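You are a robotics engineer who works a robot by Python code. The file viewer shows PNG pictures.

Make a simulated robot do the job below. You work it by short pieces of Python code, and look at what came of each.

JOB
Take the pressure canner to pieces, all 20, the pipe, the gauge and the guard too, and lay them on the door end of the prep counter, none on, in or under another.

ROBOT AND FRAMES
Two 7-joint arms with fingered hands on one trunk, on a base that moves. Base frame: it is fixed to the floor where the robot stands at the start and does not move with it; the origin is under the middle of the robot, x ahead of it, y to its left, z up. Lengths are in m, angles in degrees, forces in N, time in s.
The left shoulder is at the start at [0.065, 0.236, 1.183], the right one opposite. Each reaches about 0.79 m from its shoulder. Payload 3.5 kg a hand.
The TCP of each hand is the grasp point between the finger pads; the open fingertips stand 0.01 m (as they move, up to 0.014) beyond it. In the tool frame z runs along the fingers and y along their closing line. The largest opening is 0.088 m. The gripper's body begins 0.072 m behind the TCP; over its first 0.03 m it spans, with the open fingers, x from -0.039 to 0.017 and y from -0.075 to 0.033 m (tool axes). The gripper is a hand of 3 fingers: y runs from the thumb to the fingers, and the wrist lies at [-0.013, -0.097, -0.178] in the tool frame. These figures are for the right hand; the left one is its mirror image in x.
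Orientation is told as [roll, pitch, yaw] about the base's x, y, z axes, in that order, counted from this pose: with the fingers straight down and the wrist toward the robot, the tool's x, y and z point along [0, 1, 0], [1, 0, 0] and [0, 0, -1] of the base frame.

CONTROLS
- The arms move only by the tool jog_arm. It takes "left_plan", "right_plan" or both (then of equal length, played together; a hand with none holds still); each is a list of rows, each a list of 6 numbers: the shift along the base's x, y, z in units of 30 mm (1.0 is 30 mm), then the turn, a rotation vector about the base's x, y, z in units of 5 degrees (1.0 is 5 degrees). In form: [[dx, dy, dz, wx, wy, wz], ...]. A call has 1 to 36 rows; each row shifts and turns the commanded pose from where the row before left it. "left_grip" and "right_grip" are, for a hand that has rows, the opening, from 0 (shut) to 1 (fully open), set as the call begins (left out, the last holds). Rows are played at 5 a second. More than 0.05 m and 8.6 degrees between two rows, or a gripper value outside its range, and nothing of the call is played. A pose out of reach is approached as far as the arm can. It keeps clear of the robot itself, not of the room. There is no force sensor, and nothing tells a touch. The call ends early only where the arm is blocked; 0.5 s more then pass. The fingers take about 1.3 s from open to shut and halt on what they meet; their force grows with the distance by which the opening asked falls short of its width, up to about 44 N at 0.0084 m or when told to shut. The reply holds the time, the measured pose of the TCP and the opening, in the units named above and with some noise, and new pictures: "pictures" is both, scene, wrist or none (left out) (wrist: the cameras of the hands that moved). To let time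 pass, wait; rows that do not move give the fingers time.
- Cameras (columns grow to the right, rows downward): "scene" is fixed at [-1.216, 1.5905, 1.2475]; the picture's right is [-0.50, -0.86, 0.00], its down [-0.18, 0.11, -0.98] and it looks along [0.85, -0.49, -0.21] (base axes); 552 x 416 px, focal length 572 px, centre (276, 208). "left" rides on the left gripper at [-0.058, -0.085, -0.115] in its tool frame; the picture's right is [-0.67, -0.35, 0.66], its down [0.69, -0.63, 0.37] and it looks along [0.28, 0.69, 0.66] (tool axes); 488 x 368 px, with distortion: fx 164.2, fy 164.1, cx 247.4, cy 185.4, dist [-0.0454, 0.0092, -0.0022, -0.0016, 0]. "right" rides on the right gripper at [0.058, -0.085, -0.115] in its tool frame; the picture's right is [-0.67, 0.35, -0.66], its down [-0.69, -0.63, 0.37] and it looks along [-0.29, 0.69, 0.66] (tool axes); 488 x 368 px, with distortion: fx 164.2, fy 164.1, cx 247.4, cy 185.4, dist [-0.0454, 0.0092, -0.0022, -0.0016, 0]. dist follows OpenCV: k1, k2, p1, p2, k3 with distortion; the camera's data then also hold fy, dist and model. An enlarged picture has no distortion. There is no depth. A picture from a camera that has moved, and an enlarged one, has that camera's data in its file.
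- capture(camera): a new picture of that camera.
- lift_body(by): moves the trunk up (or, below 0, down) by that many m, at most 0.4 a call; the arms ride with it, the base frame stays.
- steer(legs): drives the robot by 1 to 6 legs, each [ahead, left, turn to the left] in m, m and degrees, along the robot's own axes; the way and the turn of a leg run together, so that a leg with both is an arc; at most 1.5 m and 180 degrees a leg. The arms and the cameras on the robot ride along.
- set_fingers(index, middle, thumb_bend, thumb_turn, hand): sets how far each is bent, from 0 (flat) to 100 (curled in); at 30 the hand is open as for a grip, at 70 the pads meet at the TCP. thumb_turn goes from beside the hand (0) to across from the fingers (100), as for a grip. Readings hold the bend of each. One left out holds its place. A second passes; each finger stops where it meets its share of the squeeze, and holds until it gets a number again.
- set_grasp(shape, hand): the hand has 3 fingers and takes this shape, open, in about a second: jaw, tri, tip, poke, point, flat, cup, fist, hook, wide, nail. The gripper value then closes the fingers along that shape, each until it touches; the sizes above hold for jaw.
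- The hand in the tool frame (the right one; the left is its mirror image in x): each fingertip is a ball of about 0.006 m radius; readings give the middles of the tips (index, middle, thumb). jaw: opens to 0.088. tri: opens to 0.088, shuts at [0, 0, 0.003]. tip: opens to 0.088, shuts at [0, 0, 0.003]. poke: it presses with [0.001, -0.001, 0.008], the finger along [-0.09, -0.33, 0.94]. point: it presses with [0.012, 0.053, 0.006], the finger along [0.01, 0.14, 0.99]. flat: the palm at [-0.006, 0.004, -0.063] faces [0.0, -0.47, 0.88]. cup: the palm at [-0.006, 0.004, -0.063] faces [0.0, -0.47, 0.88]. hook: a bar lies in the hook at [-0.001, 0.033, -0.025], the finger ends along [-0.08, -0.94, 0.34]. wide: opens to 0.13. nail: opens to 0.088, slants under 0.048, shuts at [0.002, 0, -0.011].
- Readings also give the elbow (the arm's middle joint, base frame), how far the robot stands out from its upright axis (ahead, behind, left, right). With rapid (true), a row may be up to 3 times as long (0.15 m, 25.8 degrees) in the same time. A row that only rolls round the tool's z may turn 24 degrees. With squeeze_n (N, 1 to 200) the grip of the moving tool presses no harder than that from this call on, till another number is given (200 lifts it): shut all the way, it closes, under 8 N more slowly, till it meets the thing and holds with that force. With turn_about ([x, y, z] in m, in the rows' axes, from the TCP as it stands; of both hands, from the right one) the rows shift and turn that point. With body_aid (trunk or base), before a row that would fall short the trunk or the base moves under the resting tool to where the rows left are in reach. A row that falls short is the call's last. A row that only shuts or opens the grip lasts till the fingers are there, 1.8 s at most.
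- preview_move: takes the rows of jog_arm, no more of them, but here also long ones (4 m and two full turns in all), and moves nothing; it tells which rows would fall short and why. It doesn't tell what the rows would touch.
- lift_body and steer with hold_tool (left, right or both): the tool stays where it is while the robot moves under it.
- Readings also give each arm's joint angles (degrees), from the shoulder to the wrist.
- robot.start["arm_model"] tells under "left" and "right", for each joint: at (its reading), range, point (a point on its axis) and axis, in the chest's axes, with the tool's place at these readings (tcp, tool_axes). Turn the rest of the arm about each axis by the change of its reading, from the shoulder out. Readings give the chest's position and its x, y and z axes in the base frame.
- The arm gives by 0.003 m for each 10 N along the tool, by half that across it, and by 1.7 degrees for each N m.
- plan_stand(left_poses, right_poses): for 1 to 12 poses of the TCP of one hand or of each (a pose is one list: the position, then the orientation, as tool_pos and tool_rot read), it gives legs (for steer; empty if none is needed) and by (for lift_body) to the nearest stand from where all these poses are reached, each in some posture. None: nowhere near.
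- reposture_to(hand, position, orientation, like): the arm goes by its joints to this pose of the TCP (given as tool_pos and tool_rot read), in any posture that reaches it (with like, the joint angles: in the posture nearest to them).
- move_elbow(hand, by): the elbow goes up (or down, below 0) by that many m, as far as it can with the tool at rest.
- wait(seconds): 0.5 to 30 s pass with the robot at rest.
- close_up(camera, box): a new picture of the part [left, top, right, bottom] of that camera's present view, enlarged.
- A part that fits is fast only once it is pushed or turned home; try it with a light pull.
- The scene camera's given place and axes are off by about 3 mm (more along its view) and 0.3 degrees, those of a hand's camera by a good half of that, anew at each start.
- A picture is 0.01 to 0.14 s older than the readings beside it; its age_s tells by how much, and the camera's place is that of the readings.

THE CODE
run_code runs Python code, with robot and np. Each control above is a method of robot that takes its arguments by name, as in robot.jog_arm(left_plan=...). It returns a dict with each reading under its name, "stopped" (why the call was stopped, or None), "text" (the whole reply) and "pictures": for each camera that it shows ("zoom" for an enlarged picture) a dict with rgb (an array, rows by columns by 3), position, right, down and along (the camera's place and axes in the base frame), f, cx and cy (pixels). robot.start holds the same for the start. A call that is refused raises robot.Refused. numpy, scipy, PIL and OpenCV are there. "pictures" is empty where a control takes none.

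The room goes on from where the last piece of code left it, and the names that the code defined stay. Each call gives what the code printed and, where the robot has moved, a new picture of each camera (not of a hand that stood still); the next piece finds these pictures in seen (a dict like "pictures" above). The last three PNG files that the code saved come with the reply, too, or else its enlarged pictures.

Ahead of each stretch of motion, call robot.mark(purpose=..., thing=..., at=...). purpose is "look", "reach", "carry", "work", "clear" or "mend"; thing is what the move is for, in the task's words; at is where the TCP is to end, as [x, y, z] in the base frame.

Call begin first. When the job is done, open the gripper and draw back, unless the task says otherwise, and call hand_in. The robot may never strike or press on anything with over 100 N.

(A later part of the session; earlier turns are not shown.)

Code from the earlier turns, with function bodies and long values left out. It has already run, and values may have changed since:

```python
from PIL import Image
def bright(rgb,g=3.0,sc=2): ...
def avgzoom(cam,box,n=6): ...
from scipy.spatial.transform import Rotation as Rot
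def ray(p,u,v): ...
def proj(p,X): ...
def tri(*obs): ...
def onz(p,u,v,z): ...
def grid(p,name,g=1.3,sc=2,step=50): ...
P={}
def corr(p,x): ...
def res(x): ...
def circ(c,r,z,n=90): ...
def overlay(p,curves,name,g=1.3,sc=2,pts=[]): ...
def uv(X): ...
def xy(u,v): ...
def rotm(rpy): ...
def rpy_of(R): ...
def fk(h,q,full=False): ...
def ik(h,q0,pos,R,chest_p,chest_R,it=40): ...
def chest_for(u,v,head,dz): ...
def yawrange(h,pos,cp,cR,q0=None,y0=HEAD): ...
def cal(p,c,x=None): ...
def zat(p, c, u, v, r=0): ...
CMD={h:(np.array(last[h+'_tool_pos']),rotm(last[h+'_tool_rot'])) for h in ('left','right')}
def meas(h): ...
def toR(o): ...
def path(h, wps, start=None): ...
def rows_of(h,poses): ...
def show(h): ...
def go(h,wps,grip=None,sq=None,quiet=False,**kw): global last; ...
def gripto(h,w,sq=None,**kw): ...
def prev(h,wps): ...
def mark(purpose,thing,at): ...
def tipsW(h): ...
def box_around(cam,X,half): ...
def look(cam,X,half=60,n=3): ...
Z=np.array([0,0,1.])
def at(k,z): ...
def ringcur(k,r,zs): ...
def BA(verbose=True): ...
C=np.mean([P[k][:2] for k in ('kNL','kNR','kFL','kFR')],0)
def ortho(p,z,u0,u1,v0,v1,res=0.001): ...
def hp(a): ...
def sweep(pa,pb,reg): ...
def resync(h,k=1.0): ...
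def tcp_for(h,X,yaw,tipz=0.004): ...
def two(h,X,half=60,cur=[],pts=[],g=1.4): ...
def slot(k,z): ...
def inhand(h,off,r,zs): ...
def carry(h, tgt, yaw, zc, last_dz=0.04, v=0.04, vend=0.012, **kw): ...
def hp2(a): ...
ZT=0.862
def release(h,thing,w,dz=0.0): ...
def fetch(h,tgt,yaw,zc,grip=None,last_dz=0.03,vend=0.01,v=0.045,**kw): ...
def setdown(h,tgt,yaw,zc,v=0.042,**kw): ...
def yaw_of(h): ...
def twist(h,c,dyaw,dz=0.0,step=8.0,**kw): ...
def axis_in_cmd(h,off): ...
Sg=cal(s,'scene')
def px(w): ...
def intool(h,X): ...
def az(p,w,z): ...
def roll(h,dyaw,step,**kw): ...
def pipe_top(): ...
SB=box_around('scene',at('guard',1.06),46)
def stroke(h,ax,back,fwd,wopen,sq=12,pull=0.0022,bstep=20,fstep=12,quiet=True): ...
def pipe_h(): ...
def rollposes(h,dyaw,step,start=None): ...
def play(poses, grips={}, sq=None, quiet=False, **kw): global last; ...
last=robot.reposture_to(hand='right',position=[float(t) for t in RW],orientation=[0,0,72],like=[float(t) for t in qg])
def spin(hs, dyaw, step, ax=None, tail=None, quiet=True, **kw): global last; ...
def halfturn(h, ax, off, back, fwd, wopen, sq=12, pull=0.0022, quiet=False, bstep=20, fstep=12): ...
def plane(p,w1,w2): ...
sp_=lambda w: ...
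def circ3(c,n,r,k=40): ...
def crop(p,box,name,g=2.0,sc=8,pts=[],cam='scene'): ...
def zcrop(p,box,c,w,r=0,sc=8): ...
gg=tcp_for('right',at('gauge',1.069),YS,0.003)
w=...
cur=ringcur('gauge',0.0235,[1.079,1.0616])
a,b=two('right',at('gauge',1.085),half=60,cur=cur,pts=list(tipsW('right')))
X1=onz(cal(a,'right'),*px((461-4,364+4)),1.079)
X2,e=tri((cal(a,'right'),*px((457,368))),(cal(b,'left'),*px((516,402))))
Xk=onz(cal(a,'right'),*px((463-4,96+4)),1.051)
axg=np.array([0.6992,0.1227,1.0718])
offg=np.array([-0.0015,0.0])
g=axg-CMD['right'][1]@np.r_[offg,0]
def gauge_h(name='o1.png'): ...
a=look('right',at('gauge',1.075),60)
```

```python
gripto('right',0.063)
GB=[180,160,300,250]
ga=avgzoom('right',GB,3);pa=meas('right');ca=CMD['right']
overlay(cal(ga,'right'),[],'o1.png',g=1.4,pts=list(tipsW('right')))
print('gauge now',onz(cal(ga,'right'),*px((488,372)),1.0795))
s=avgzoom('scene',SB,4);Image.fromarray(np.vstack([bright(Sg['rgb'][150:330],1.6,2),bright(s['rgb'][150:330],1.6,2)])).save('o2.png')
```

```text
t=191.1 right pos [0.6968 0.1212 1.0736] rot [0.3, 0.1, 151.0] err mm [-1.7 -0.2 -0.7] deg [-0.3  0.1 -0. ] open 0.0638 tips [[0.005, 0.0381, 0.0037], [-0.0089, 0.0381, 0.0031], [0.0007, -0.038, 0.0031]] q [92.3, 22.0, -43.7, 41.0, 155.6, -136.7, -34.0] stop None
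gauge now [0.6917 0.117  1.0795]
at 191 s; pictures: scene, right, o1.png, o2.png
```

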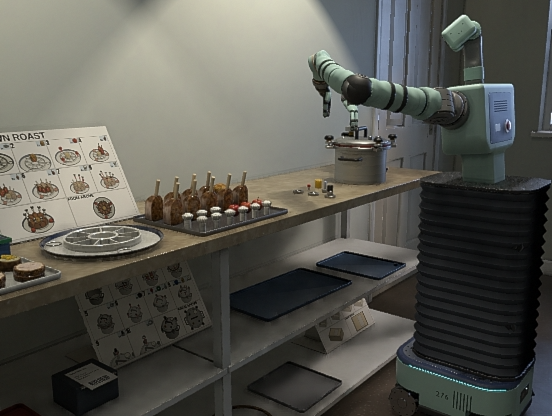

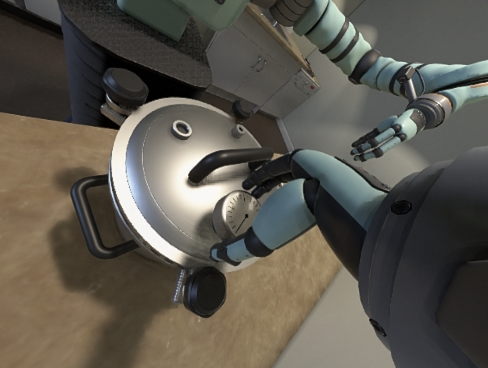

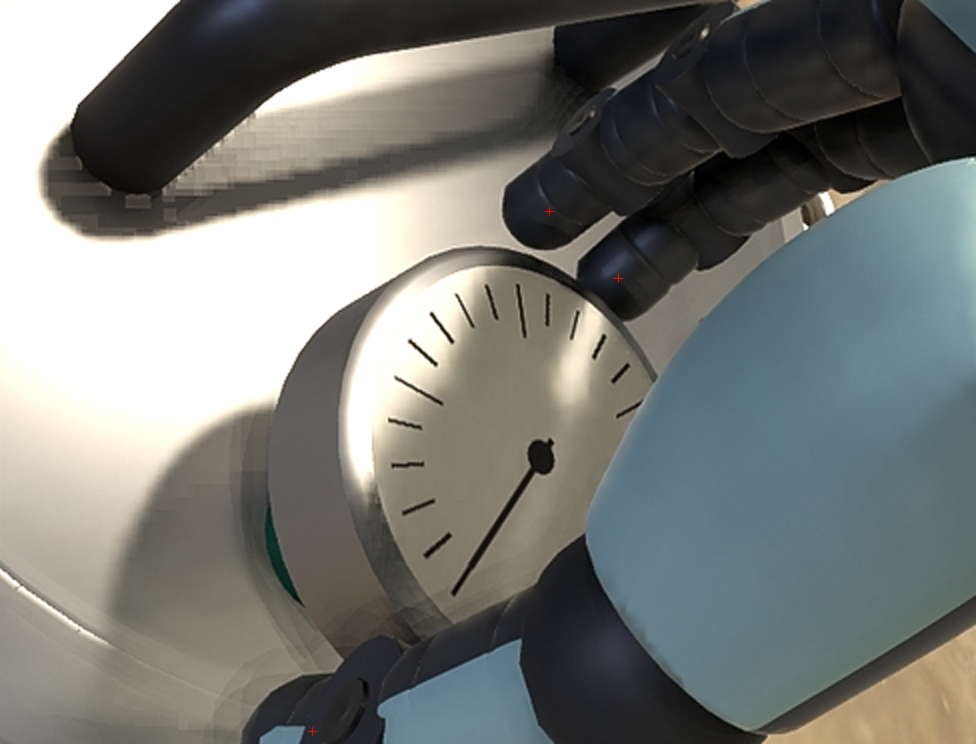

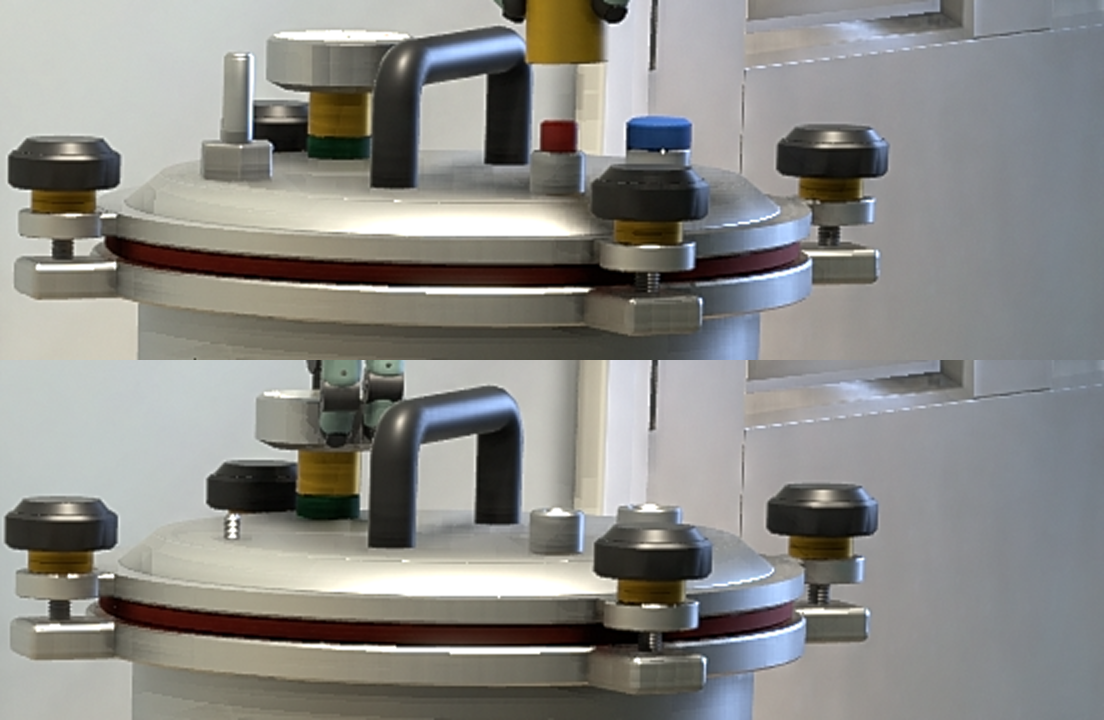

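```python
def in_tool_px(p,cam,pose,w,z):
    X=onz(cal(p,cam),*px(w),z);return pose[1].T@(X-pose[0]),X
ta,Xa=in_tool_px(ga,'right',pa,(541,457),1.0795);print(ta,Xa,ca[0]+ca[1]@ta)
axg=np.array([0.6990,0.1240,1.0723])
Rn=toR(-25);p=CMD['right'][0];o=np.r_[axg[:2]-p[:2],0];pe=p+o-Rot.from_euler('z',-176,degrees=True).as_matrix()@o
spin('right',-176,20,axg,tail=axg-Rn@np.r_[-0.002,0,0]-pe,quiet=False)
gb=avgzoom('right',GB,3);pb=meas('right');cb=CMD['right']
overlay(cal(gb,'right'),[],'o1.png',g=1.4,pts=list(tipsW('right')))
```

```text
[-0.0047 -0.0013 -0.0059] [0.7002 0.1247 1.0795] [0.7018 0.1248 1.0802]
t=193.6 right pos [0.6991 0.1266 1.0723] rot [-0.1, -0.1, -25.1] err mm [-0.7  0.8  0. ] deg [-0.1 -0.  -0.1] open 0.0638 tips [[0.005, 0.0381, 0.0037], [-0.0089, 0.0381, 0.0031], [0.0007, -0.038, 0.0031]] q [110.7, 29.2, -85.3, 80.2, 119.9, -126.4, 161.4] stop None
at 194 s; pictures: scene, right, o1.png
```

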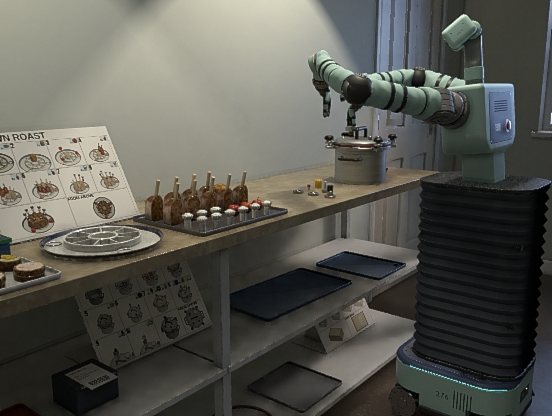

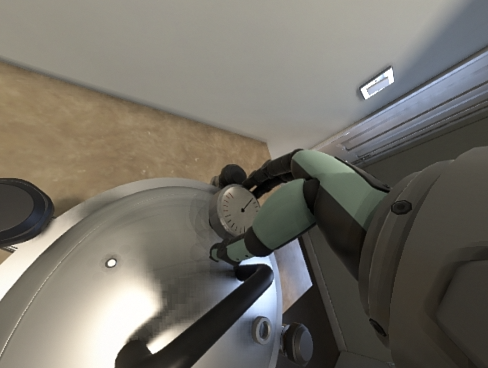

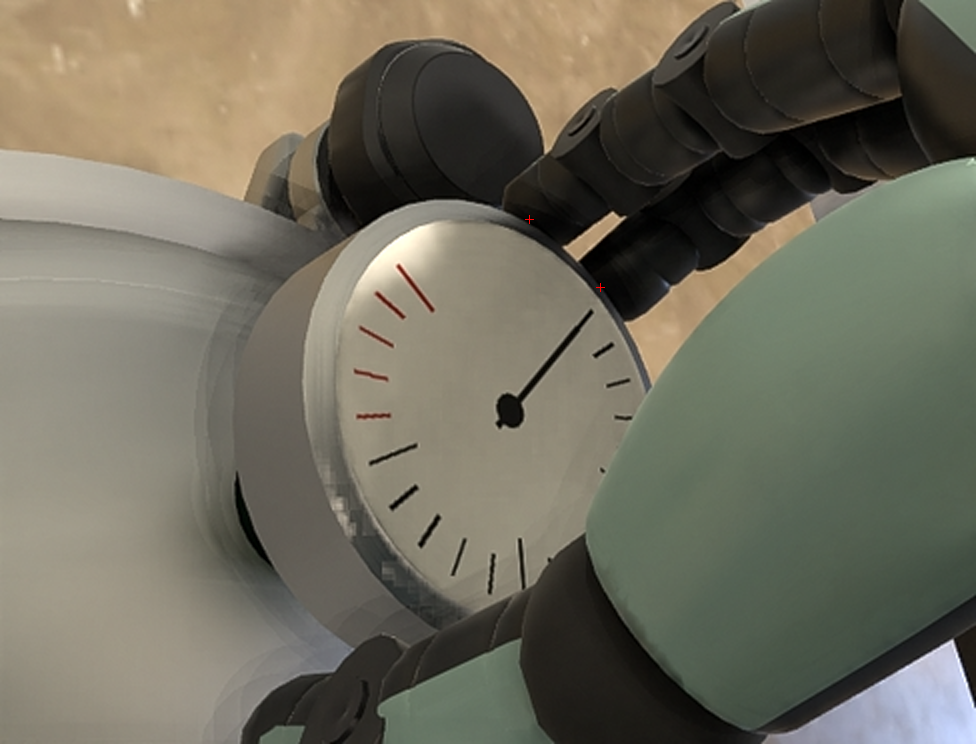

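```python
Ms=[]
for p_,pose in ((ga,pa),(gb,pb),(robot.start['pictures']['right'],(np.array(robot.start['right_tool_pos']),rotm(robot.start['right_tool_rot'])))):
    Ms.append(pose[1].T@np.array([p_['right'],p_['down'],p_['along']]).T);print(pose[1].T@(p_['position']-pose[0]))
p_=robot.start['pictures']['left'];Rl_=rotm(robot.start['left_tool_rot']);Ml=Rl_.T@np.array([p_['right'],p_['down'],p_['along']]).T
Mx=np.diag([-1,1,1.]);Ms.append(Mx@Ml@Mx)
MR=Rot.from_matrix(Ms).mean().as_matrix();print(MR.T)
TCAM={'right':[np.array([0.058,-0.085,-0.115]),MR],'left':[np.array([-0.058,-0.085,-0.115]),Mx@MR@Mx]}
def tcam(p,h):
    q=dict(p);q['position']=TCAM[h][0];q['right'],q['down'],q['along']=TCAM[h][1].T;return q
print(proj(tcam(gb,'right'),np.array(last['right_fingertips']))*2+0.5)
ta=onz(tcam(ga,'right'),*px((541,457)),ca[0][2]-1.0800);tb=onz(tcam(gb,'right'),*px((510,411)),cb[0][2]-1.0800)
print(ta,tb)
# unknown: axis A (xy in command frame) and camera bias e (tool xy):  cmd + R (t+e) = A
Am=np.vstack([np.c_[np.eye(2),-c[1][:2,:2]] for c in (ca,cb)]);bm=np.concatenate([(c[0]+c[1]@t)[:2] for c,t in ((ca,ta),(cb,tb))])
sol=np.linalg.solve(Am,bm);print('axis',sol[:2],'bias',sol[2:],'now in tool',tb[:2]+sol[2:])
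```

```text
[ 0.0582 -0.0871 -0.1149]
[ 0.0564 -0.0838 -0.1152]
[ 0.0586 -0.0832 -0.1139]
[[-0.6694  0.3489 -0.6558]
 [-0.686  -0.6291  0.3655]
 [-0.2851  0.6946  0.6605]]
[[552.005  228.5737]
 [621.8576 295.422 ]
 [312.3947 760.1883]]
[-0.0031  0.0009 -0.0057] [ 0.004   0.0011 -0.0077]
axis [0.7009 0.1267] bias [-0.0027 -0.0005] now in tool [0.0013 0.0006]
at 194 s; pictures: none, as the robot has not moved
```

```python
TCAM['right'][0]=TCAM['right'][0]+[-0.0022,-0.001,0]
axg=np.array([0.7008,0.1266,1.0723]);offg=np.array([-0.002,-0.0005])
go('right',[(axg-CMD['right'][1]@np.r_[offg,0],None,0.005)],quiet=True)
def gauge_top(name='o1.png'):
    s=avgzoom('scene',SB,3)
    Image.fromarray(np.hstack([bright(Sg['rgb'][150:240,110:200],1.8,6),bright(s['rgb'][150:240,110:200],1.8,6)])).save(name)
    im=s['rgb'][200:232,156:172];yel=(im[...,0]-im[...,2]).mean(1);t=yel[2:8].mean()
    return s,np.round(yel)
halfturn('right',axg,offg,0,176,0.061,sq=12,pull=0.0025)
s,y=gauge_top();print(y)
a=avgzoom('right',GB,2);overlay(cal(a,'right'),[],'o2.png',g=1.5)
```

```text
t=195.6 right pos [0.7    0.1289 1.0728] rot [-0.1, -0.3, -24.9] err mm [-2.1  0.7  0.5] deg [-0.2 -0.2  0.1] open 0.0444 tips [[0.0066, 0.0297, 0.0039], [-0.0098, 0.0288, 0.0029], [-0.0004, -0.029, 0.0037]] q [110.5, 28.8, -85.1, 79.4, 119.5, -126.2, 160.9] stop None
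t=199.2 right pos [0.6987 0.1247 1.0724] rot [-0.1, -0.6, 151.0] err mm [-0.7 -0.4 -2.4] deg [ 0.4  0.5 -0. ] open 0.044 tips [[0.0044, 0.0268, 0.0036], [-0.0088, 0.0283, 0.003], [0.0017, -0.0299, 0.0028]] q [93.2, 21.8, -44.2, 39.9, 156.4, -136.1, -34.9] stop None
[44. 46. 48. 49. 50. 51. 49. 48. 48. 48. 51. 53. 54. 53. 50. 44. 31. 10.  1. -3. -3. -3. -3. -3. -3. -2. -2. -2. -1.  3.  6.  8.]
at 199 s; pictures: scene, right, o1.png, o2.png
```

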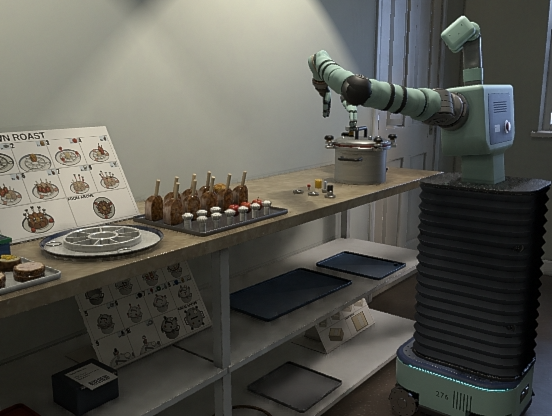

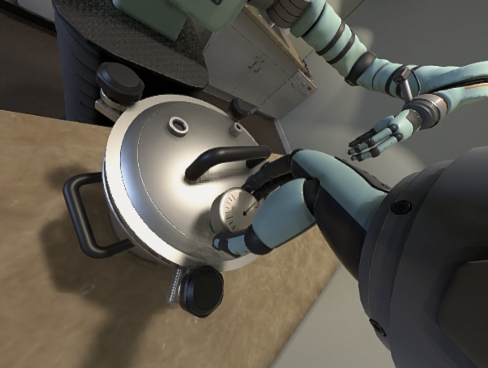

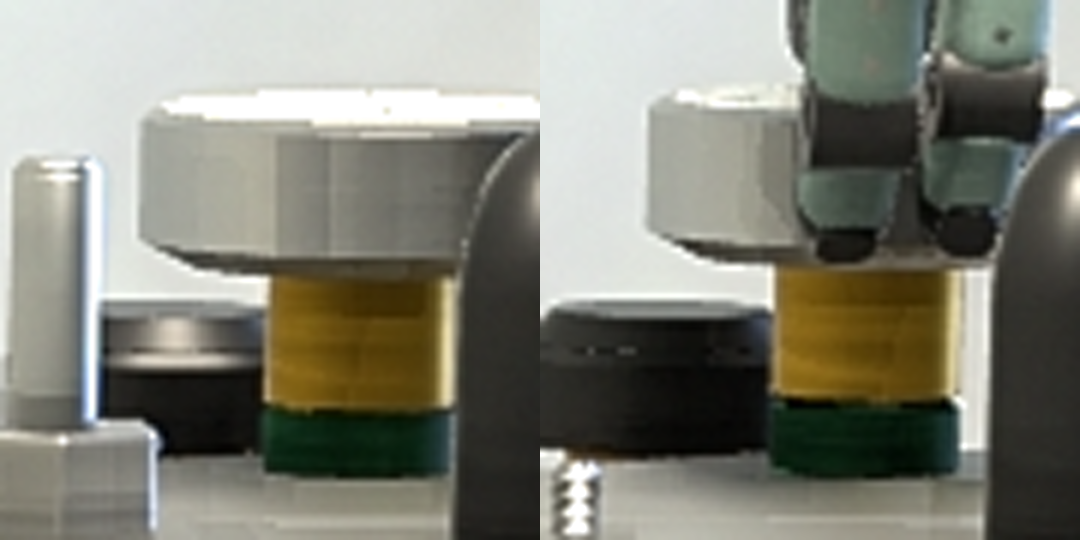

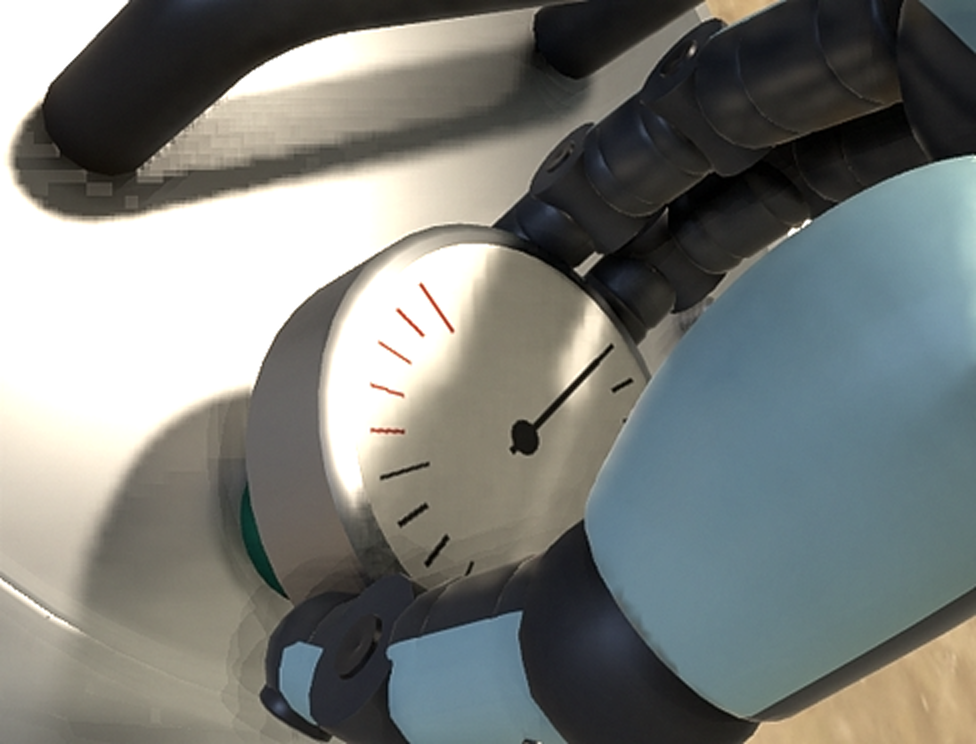

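```python
def yedge(y):
    t=np.median(y[0:5]);return np.clip(y[:24]/t,0,1)[4:].sum()*0.67
e0=yedge(y)
for i in range(5):
    axg[2]+=0.0005
    halfturn('right',axg,offg,176,176,0.061,sq=10,pull=0.0022,quiet=True)
    s,y=gauge_top();e1=yedge(y);d=e0-e1;e0=e1;print('rise mm',round(d,2))
    if d>1.1 or d<0.1 or last['right_opening']<0.04: break
a=avgzoom('right',GB,2);overlay(cal(a,'right'),[],'o2.png',g=1.5)
```

```text
t=208.5 right pos [0.699  0.1261 1.0745] rot [-0.3, -0.4, 150.5] err mm [-0.4  1.  -0.5] deg [ 0.5  0.2 -0.5] open 0.0436 tips [[0.0053, 0.0266, 0.0037], [-0.0085, 0.0284, 0.0042], [0.0026, -0.0298, 0.0028]] q [93.2, 21.4, -44.2, 38.8, 155.4, -135.6, -35.7] stop None
rise mm 0.46
t=218.5 right pos [0.6991 0.125  1.0743] rot [0.0, -0.4, 150.6] err mm [-0.3 -0.1 -1.2] deg [ 0.2  0.3 -0.4] open 0.0433 tips [[0.0041, 0.0268, 0.0037], [-0.009, 0.0272, 0.0037], [0.0012, -0.0307, 0.0028]] q [93.5, 21.4, -45.9, 38.2, 156.4, -135.0, -36.7] stop None
rise mm 0.62
t=228.6 right pos [0.7005 0.125  1.0752] rot [-0.4, -0.3, 150.6] err mm [ 1.1 -0.1 -0.8] deg [ 0.5  0.1 -0.4] open 0.0441 tips [[0.0061, 0.0276, 0.0041], [-0.0087, 0.0283, 0.0033], [0.0008, -0.0304, 0.0038]] q [93.6, 21.8, -46.5, 38.4, 156.3, -134.1, -37.5] stop None
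rise mm 0.74
t=239.1 right pos [0.6995 0.1275 1.0741] rot [-0.2, -0.4, 150.3] err mm [ 0.1  2.4 -2.4] deg [ 0.4  0.3 -0.7] open 0.0435 tips [[0.0059, 0.0272, 0.0025], [-0.0097, 0.0282, 0.0033], [0.0013, -0.0297, 0.0016]] q [93.3, 22.0, -46.5, 39.2, 156.2, -133.7, -37.0] stop None
rise mm 0.45
t=249.0 right pos [0.6979 0.1267 1.0744] rot [0.3, -0.3, 150.6] err mm [-1.5  1.6 -2.6] deg [-0.1  0.4 -0.4] open 0.0437 tips [[0.0046, 0.0276, 0.0038], [-0.0094, 0.027, 0.004], [0.0023, -0.0316, 0.0031]] q [94.0, 22.0, -48.3, 38.4, 157.7, -133.6, -37.6] stop None
rise mm 0.56
at 249 s; pictures: scene, right, o1.png, o2.png
```

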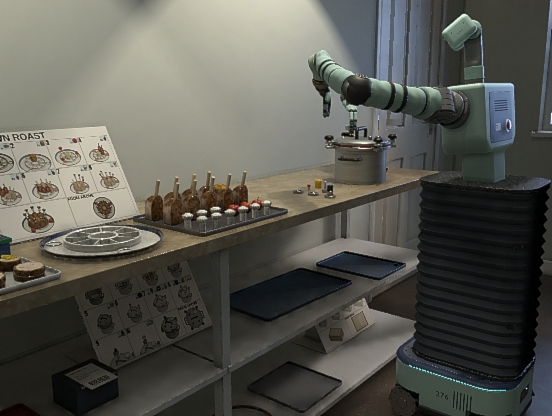

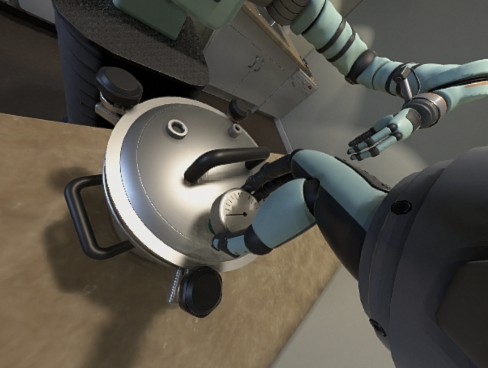

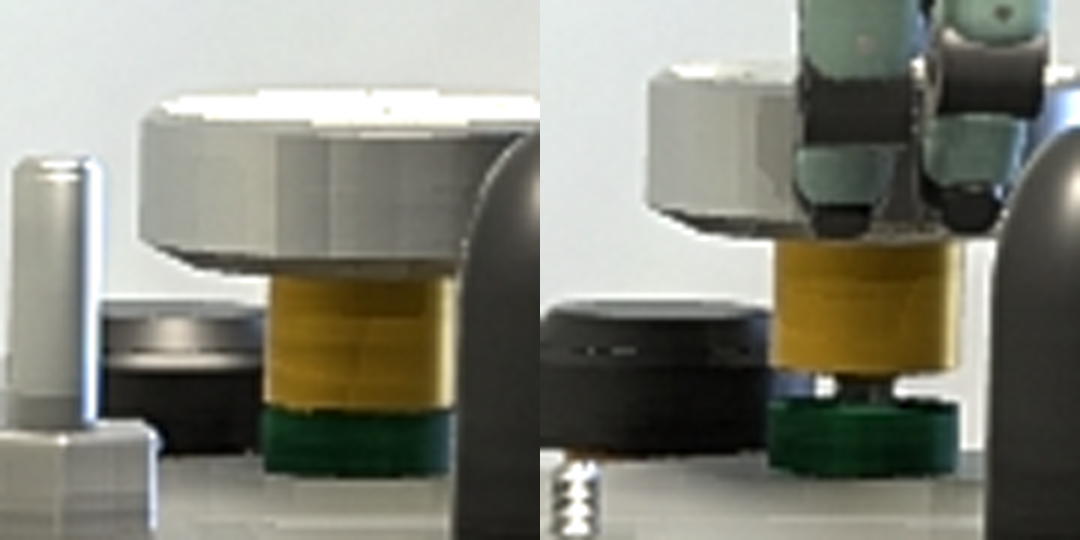

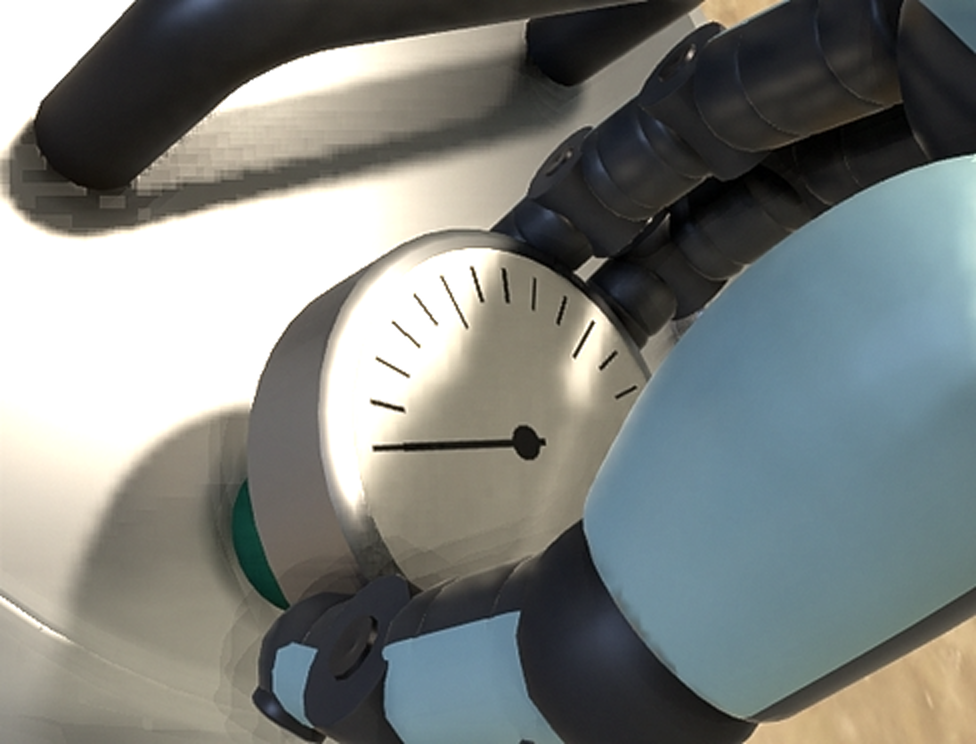

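```python
back=176
for i in range(5):
    axg[2]+=0.0007
    halfturn('right',axg,offg,back,172,0.061,sq=10,pull=0.0022,quiet=True);back=172
    s,y=gauge_top();im=s['rgb'][196:228,156:172];e1=yedge(y);d=e0-e1;e0=e1;print('rise mm',round(d,2),y[:14])
    if d>1.1 or d<0.1 or last['right_opening']<0.04: break
a=avgzoom('right',GB,2);overlay(cal(a,'right'),[],'o2.png',g=1.5)
```

```text
t=258.7 right pos [0.6987 0.1264 1.0758] rot [-0.1, -0.2, 146.3] err mm [-0.6  1.2 -1.9] deg [ 0.2  0.1 -0.7] open 0.0448 tips [[0.0059, 0.0273, 0.0027], [-0.0103, 0.0281, 0.003], [0.0004, -0.0309, 0.0021]] q [93.6, 25.0, -49.0, 44.2, 155.6, -127.7, -35.2] stop None
rise mm 0.66 [51. 51. 52. 52. 53. 54. 55. 55. 54. 52. 42. 25.  9.  3.]
t=267.8 right pos [0.6985 0.1256 1.0774] rot [0.1, -0.1, 146.6] err mm [-0.8  0.4 -1. ] deg [-0.   0.1 -0.4] open 0.0443 tips [[0.0054, 0.0271, 0.0032], [-0.0087, 0.0282, 0.0032], [0.0008, -0.03, 0.0016]] q [92.9, 24.1, -46.4, 43.4, 154.8, -130.3, -33.9] stop None
rise mm 2.04 [49. 50. 53. 54. 55. 55. 51. 39. 21.  8.  3.  2.  2.  2.]
at 268 s; pictures: scene, right, o1.png, o2.png
```

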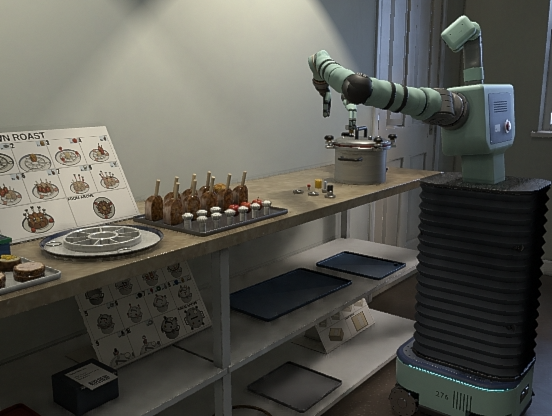

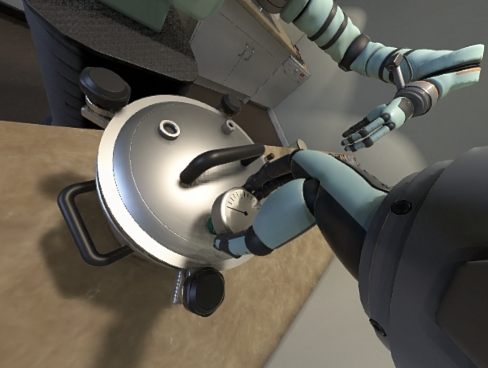

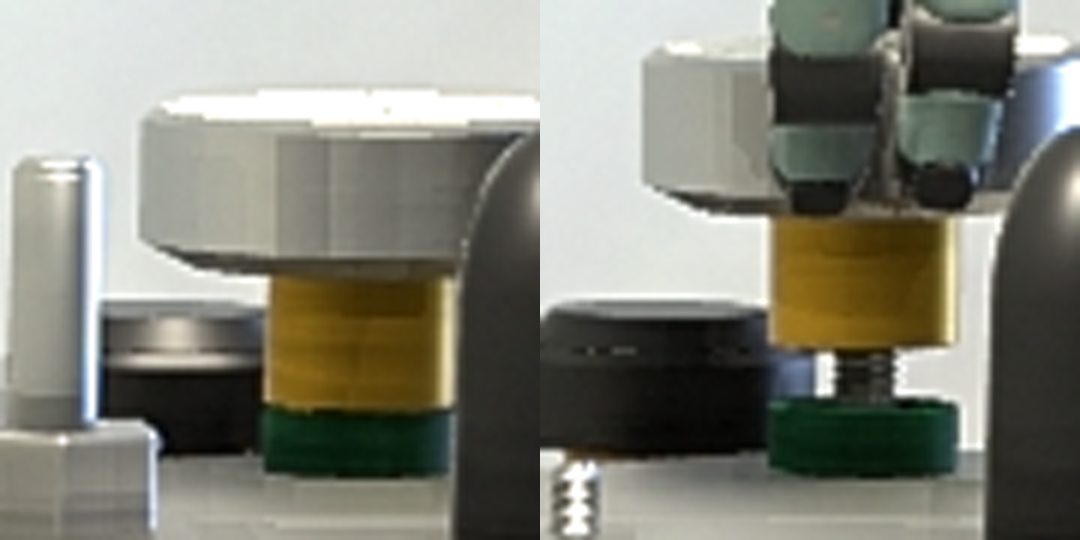

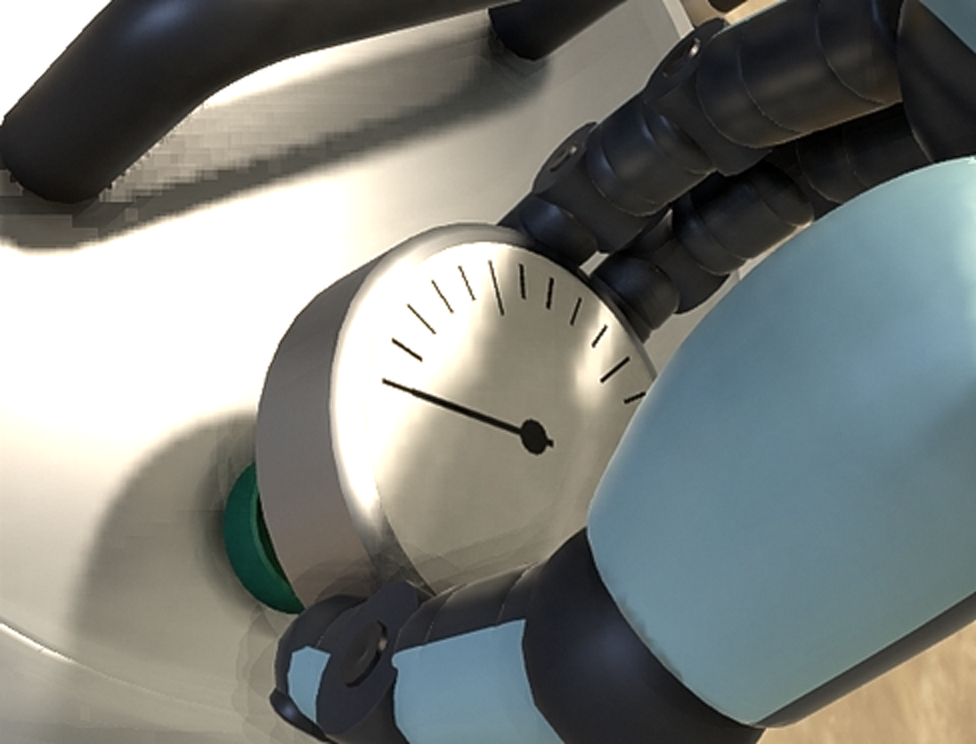

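```python
p=CMD['right'][0].copy()
hb=p[2]-zcrop(s,np.array([110,150]),axg,(865-540,347),0.011,6);print(hb)
tg=slot('gauge',ZT+hb-0.0003)
mark('carry','gauge',tg)
go('right',[(p+Z*0.014,None,0.005,0.003),(p+Z*0.04,140,0.014,0.02),(np.r_[tg[:2],1.115],70,0.035,0.08),(tg+Z*0.04,55,0.036,0.015),(tg+Z*0.008,55,0.016,0.002),(tg,55,0.004)])
X=slot('gauge',ZT+0.02)
a=look('right',X,60);overlay(cal(a,'right'),[],'o1.png',g=1.6)
b=look('left',at('gauge',1.045),30);overlay(cal(b,'left'),[],'o2.png',g=1.6)
```

```text
0.026099999999999568
t=273.3 right pos [ 0.7515 -0.0711  0.8873] rot [0.0, 0.3, 54.4] err mm [-1.7  0.8 -0.5] deg [-0.2  0.2 -0.6] open 0.0442 tips [[0.0054, 0.0271, 0.0032], [-0.0084, 0.0292, 0.0025], [0.0003, -0.0298, 0.0021]] q [48.0, 64.6, -46.7, 103.3, 81.4, -60.7, 29.8] stop None
at 273 s; pictures: scene, right, o1.png, o2.png
```

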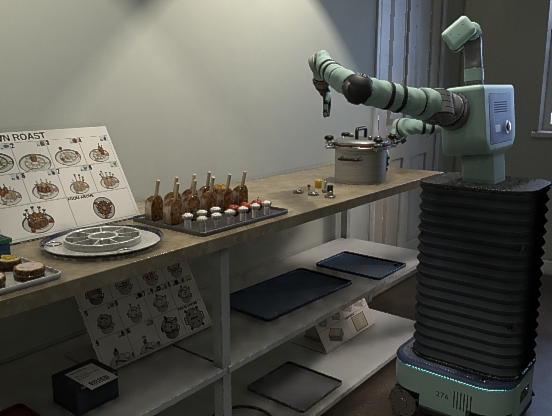

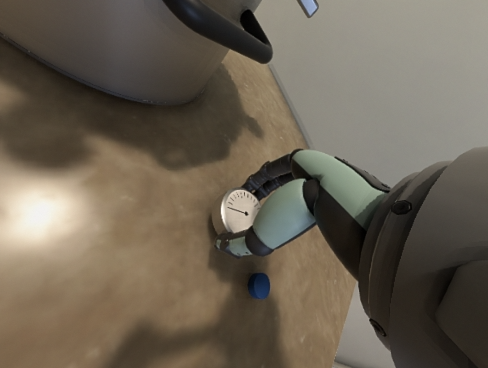

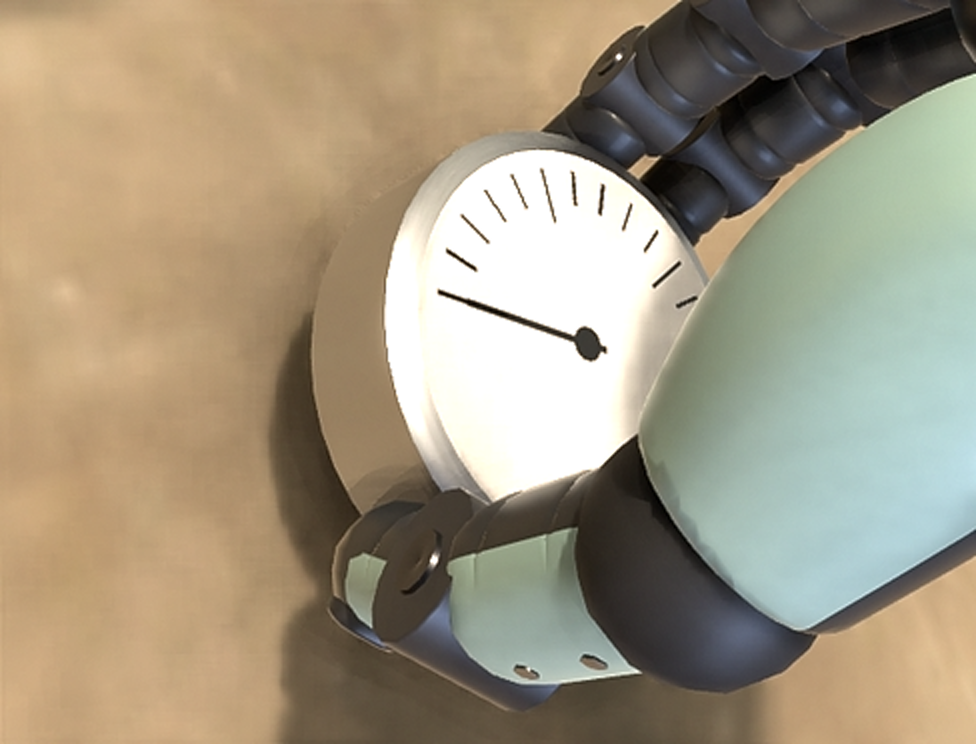

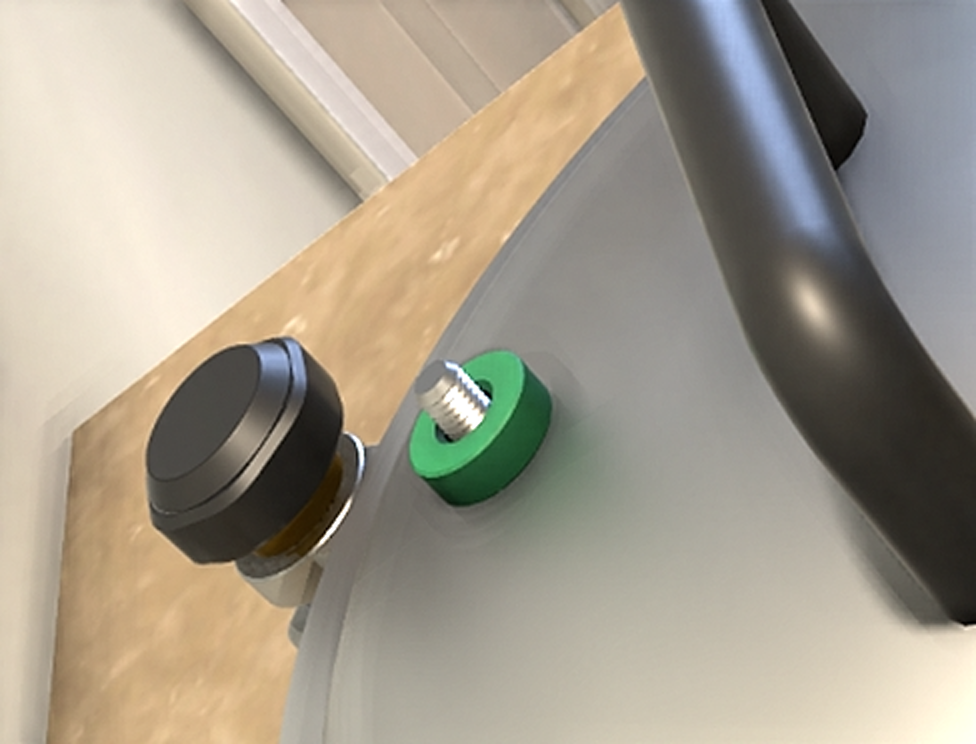

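```python
go('right',[(CMD['right'][0]-Z*0.0007,None,0.002)],quiet=True)
release('right','gauge',0.062)
a=look('right',X,60);overlay(cal(a,'right'),[],'o3.png',g=1.6)
P['seal']=np.array([0.7005,0.1266,1.045])
YSL=84
gs=tcp_for('right',at('seal',1.0448),YSL,0.003)
mark('reach','green seal',gs)
p=CMD['right'][0]
go('right',[(p+Z*0.035,None,0.018)],quiet=True) if False else None
w=[(p+Z*0.035,None,0.018,0.01),(np.r_[p[:2],1.10],60,0.045,0.06),(np.r_[gs[:2],1.10],YSL,0.04,0.02),(gs+Z*0.016,YSL,0.016)]
go('right',w)
go('right',[(gs,None,0.005)],grip=0.036)
s=avgzoom('scene',SB,4);crop(s,np.array([110,160,240,260]),'o1.png',pts=list(tipsW('right')))
a=avgzoom('right',GB,2);overlay(tcam(a,'right'),[circ([-0.002,0],0.011,CMD['right'][0][2]-1.0455)],'o2.png',g=1.5)
```

```text
t=275.0 right pos [ 0.7519 -0.0697  0.8869] rot [-0.1, 0.4, 54.6] err mm [-1.3  2.2 -0.2] deg [-0.4  0.1 -0.4] open 0.0598 tips [[0.0059, 0.0356, 0.003], [-0.0092, 0.0367, 0.0027], [-0.0007, -0.0381, 0.0021]] q [48.1, 64.3, -46.8, 103.0, 81.2, -60.7, 29.8] stop None
t=278.8 right pos [0.6989 0.1286 1.0631] rot [0.0, -0.1, 83.5] err mm [ 0.4  1.8 -0.7] deg [ 0.1 -0.  -0.5] open 0.0601 tips [[0.0059, 0.0356, 0.003], [-0.0092, 0.0367, 0.0027], [-0.0007, -0.0381, 0.0021]] q [82.4, 41.7, -50.2, 86.8, 109.2, -83.8, 20.8] stop None
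t=280.1 right pos [0.6973 0.1293 1.0486] rot [0.0, -0.1, 83.5] err mm [-1.2  2.5  0.8] deg [ 0.1 -0.  -0.5] open 0.0365 tips [[0.0053, 0.024, 0.0026], [-0.009, 0.0254, 0.0027], [0.0, -0.0248, 0.0028]] q [80.5, 41.5, -50.6, 87.7, 107.2, -82.3, 20.5] stop None
at 280 s; pictures: scene, right, o3.png, o1.png, o2.png
```

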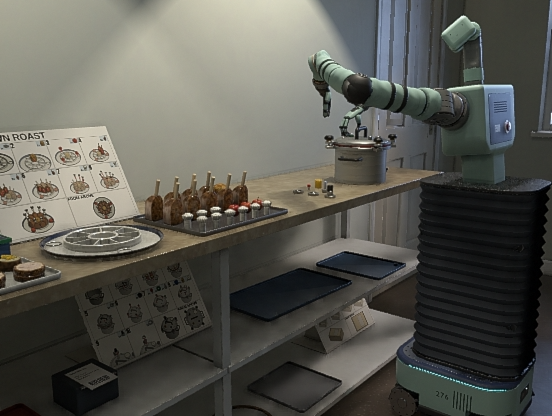

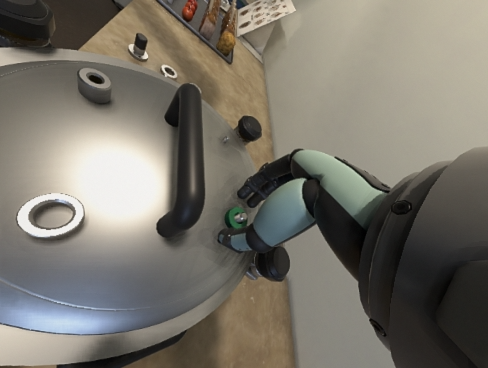

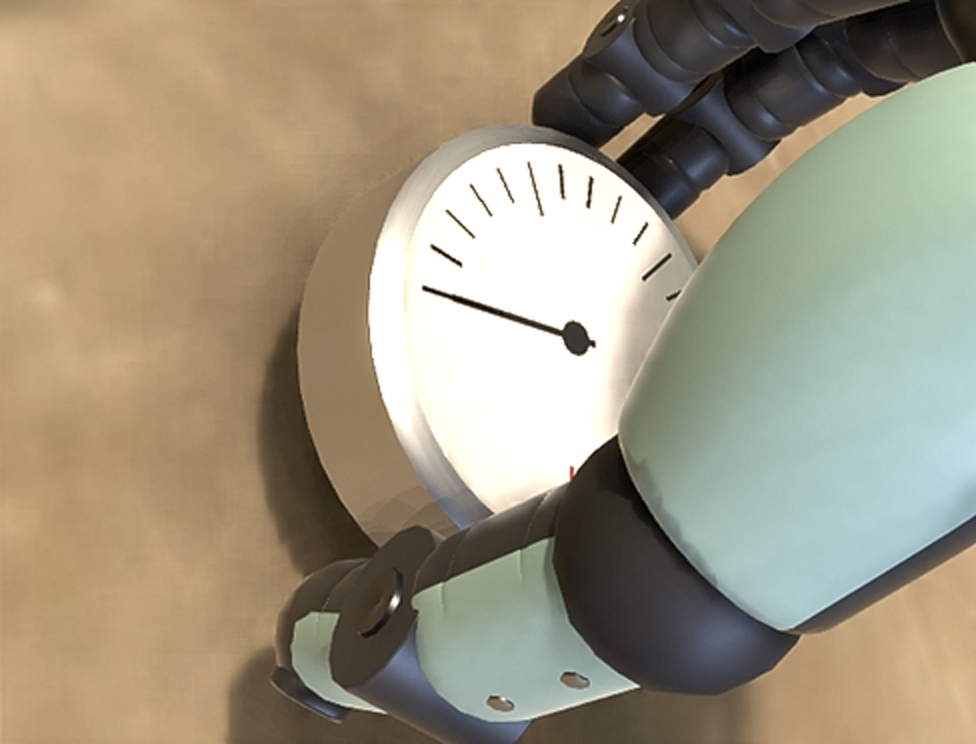

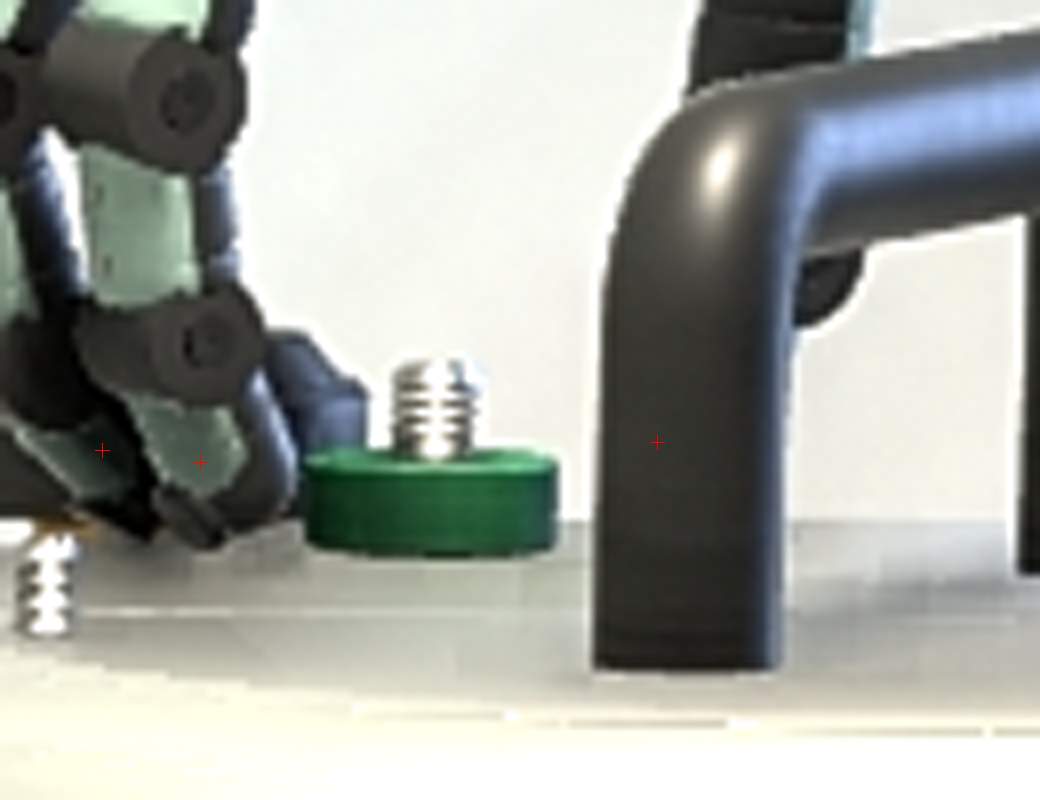

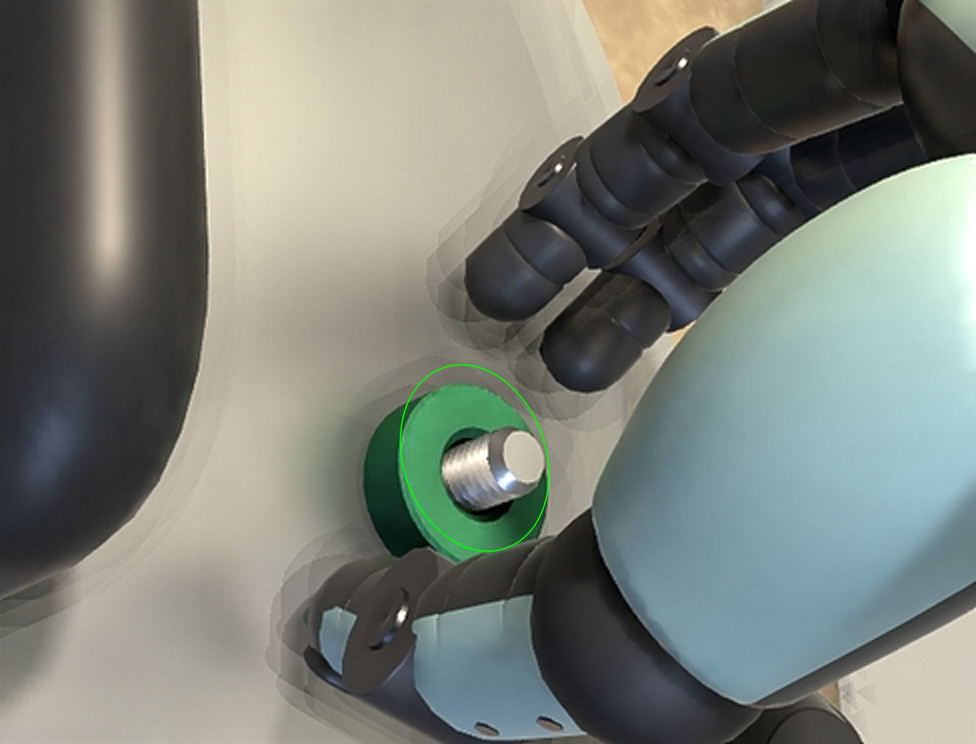

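```python
p,R=CMD['right'];g=p+R@np.array([-0.0003,-0.0018,0.0019])
go('right',[(g,None,0.003)],quiet=True)
gripto('right',0.0,sq=6)
s=avgzoom('scene',SB,4);crop(s,np.array([110,160,240,260]),'o1.png',pts=list(tipsW('right')))
mark('carry','green seal',slot('seal',ZT+0.009))
go('right',[(g+Z*0.016,None,0.004)])
s=avgzoom('scene',SB,4);crop(s,np.array([110,160,240,260]),'o3.png',pts=list(tipsW('right')))
a=avgzoom('right',GB,2);overlay(tcam(a,'right'),[],'o2.png',g=1.5)
```

```text
t=282.3 right pos [0.6965 0.1257 1.0476] rot [0.0, -0.1, 83.6] err mm [-2.1  0.7  1.7] deg [ 0.1 -0.  -0.4] open 0.0022 tips [[0.005, 0.0048, 0.003], [-0.0087, 0.0095, 0.0055], [0.0012, -0.0101, 0.0033]] q [80.3, 41.9, -50.5, 88.1, 107.3, -82.2, 20.4] stop None
t=283.6 right pos [0.6985 0.1272 1.0622] rot [-0.1, 0.0, 83.5] err mm [-0.1  2.2  0.3] deg [-0.  -0.1 -0.5] open 0.001 tips [[0.0054, 0.0024, 0.0027], [-0.0089, 0.0028, 0.0032], [-0.0002, -0.0036, 0.0007]] q [82.1, 42.2, -50.3, 87.5, 109.1, -83.6, 21.0] stop None
at 284 s; pictures: scene, right, o1.png, o3.png, o2.png
```

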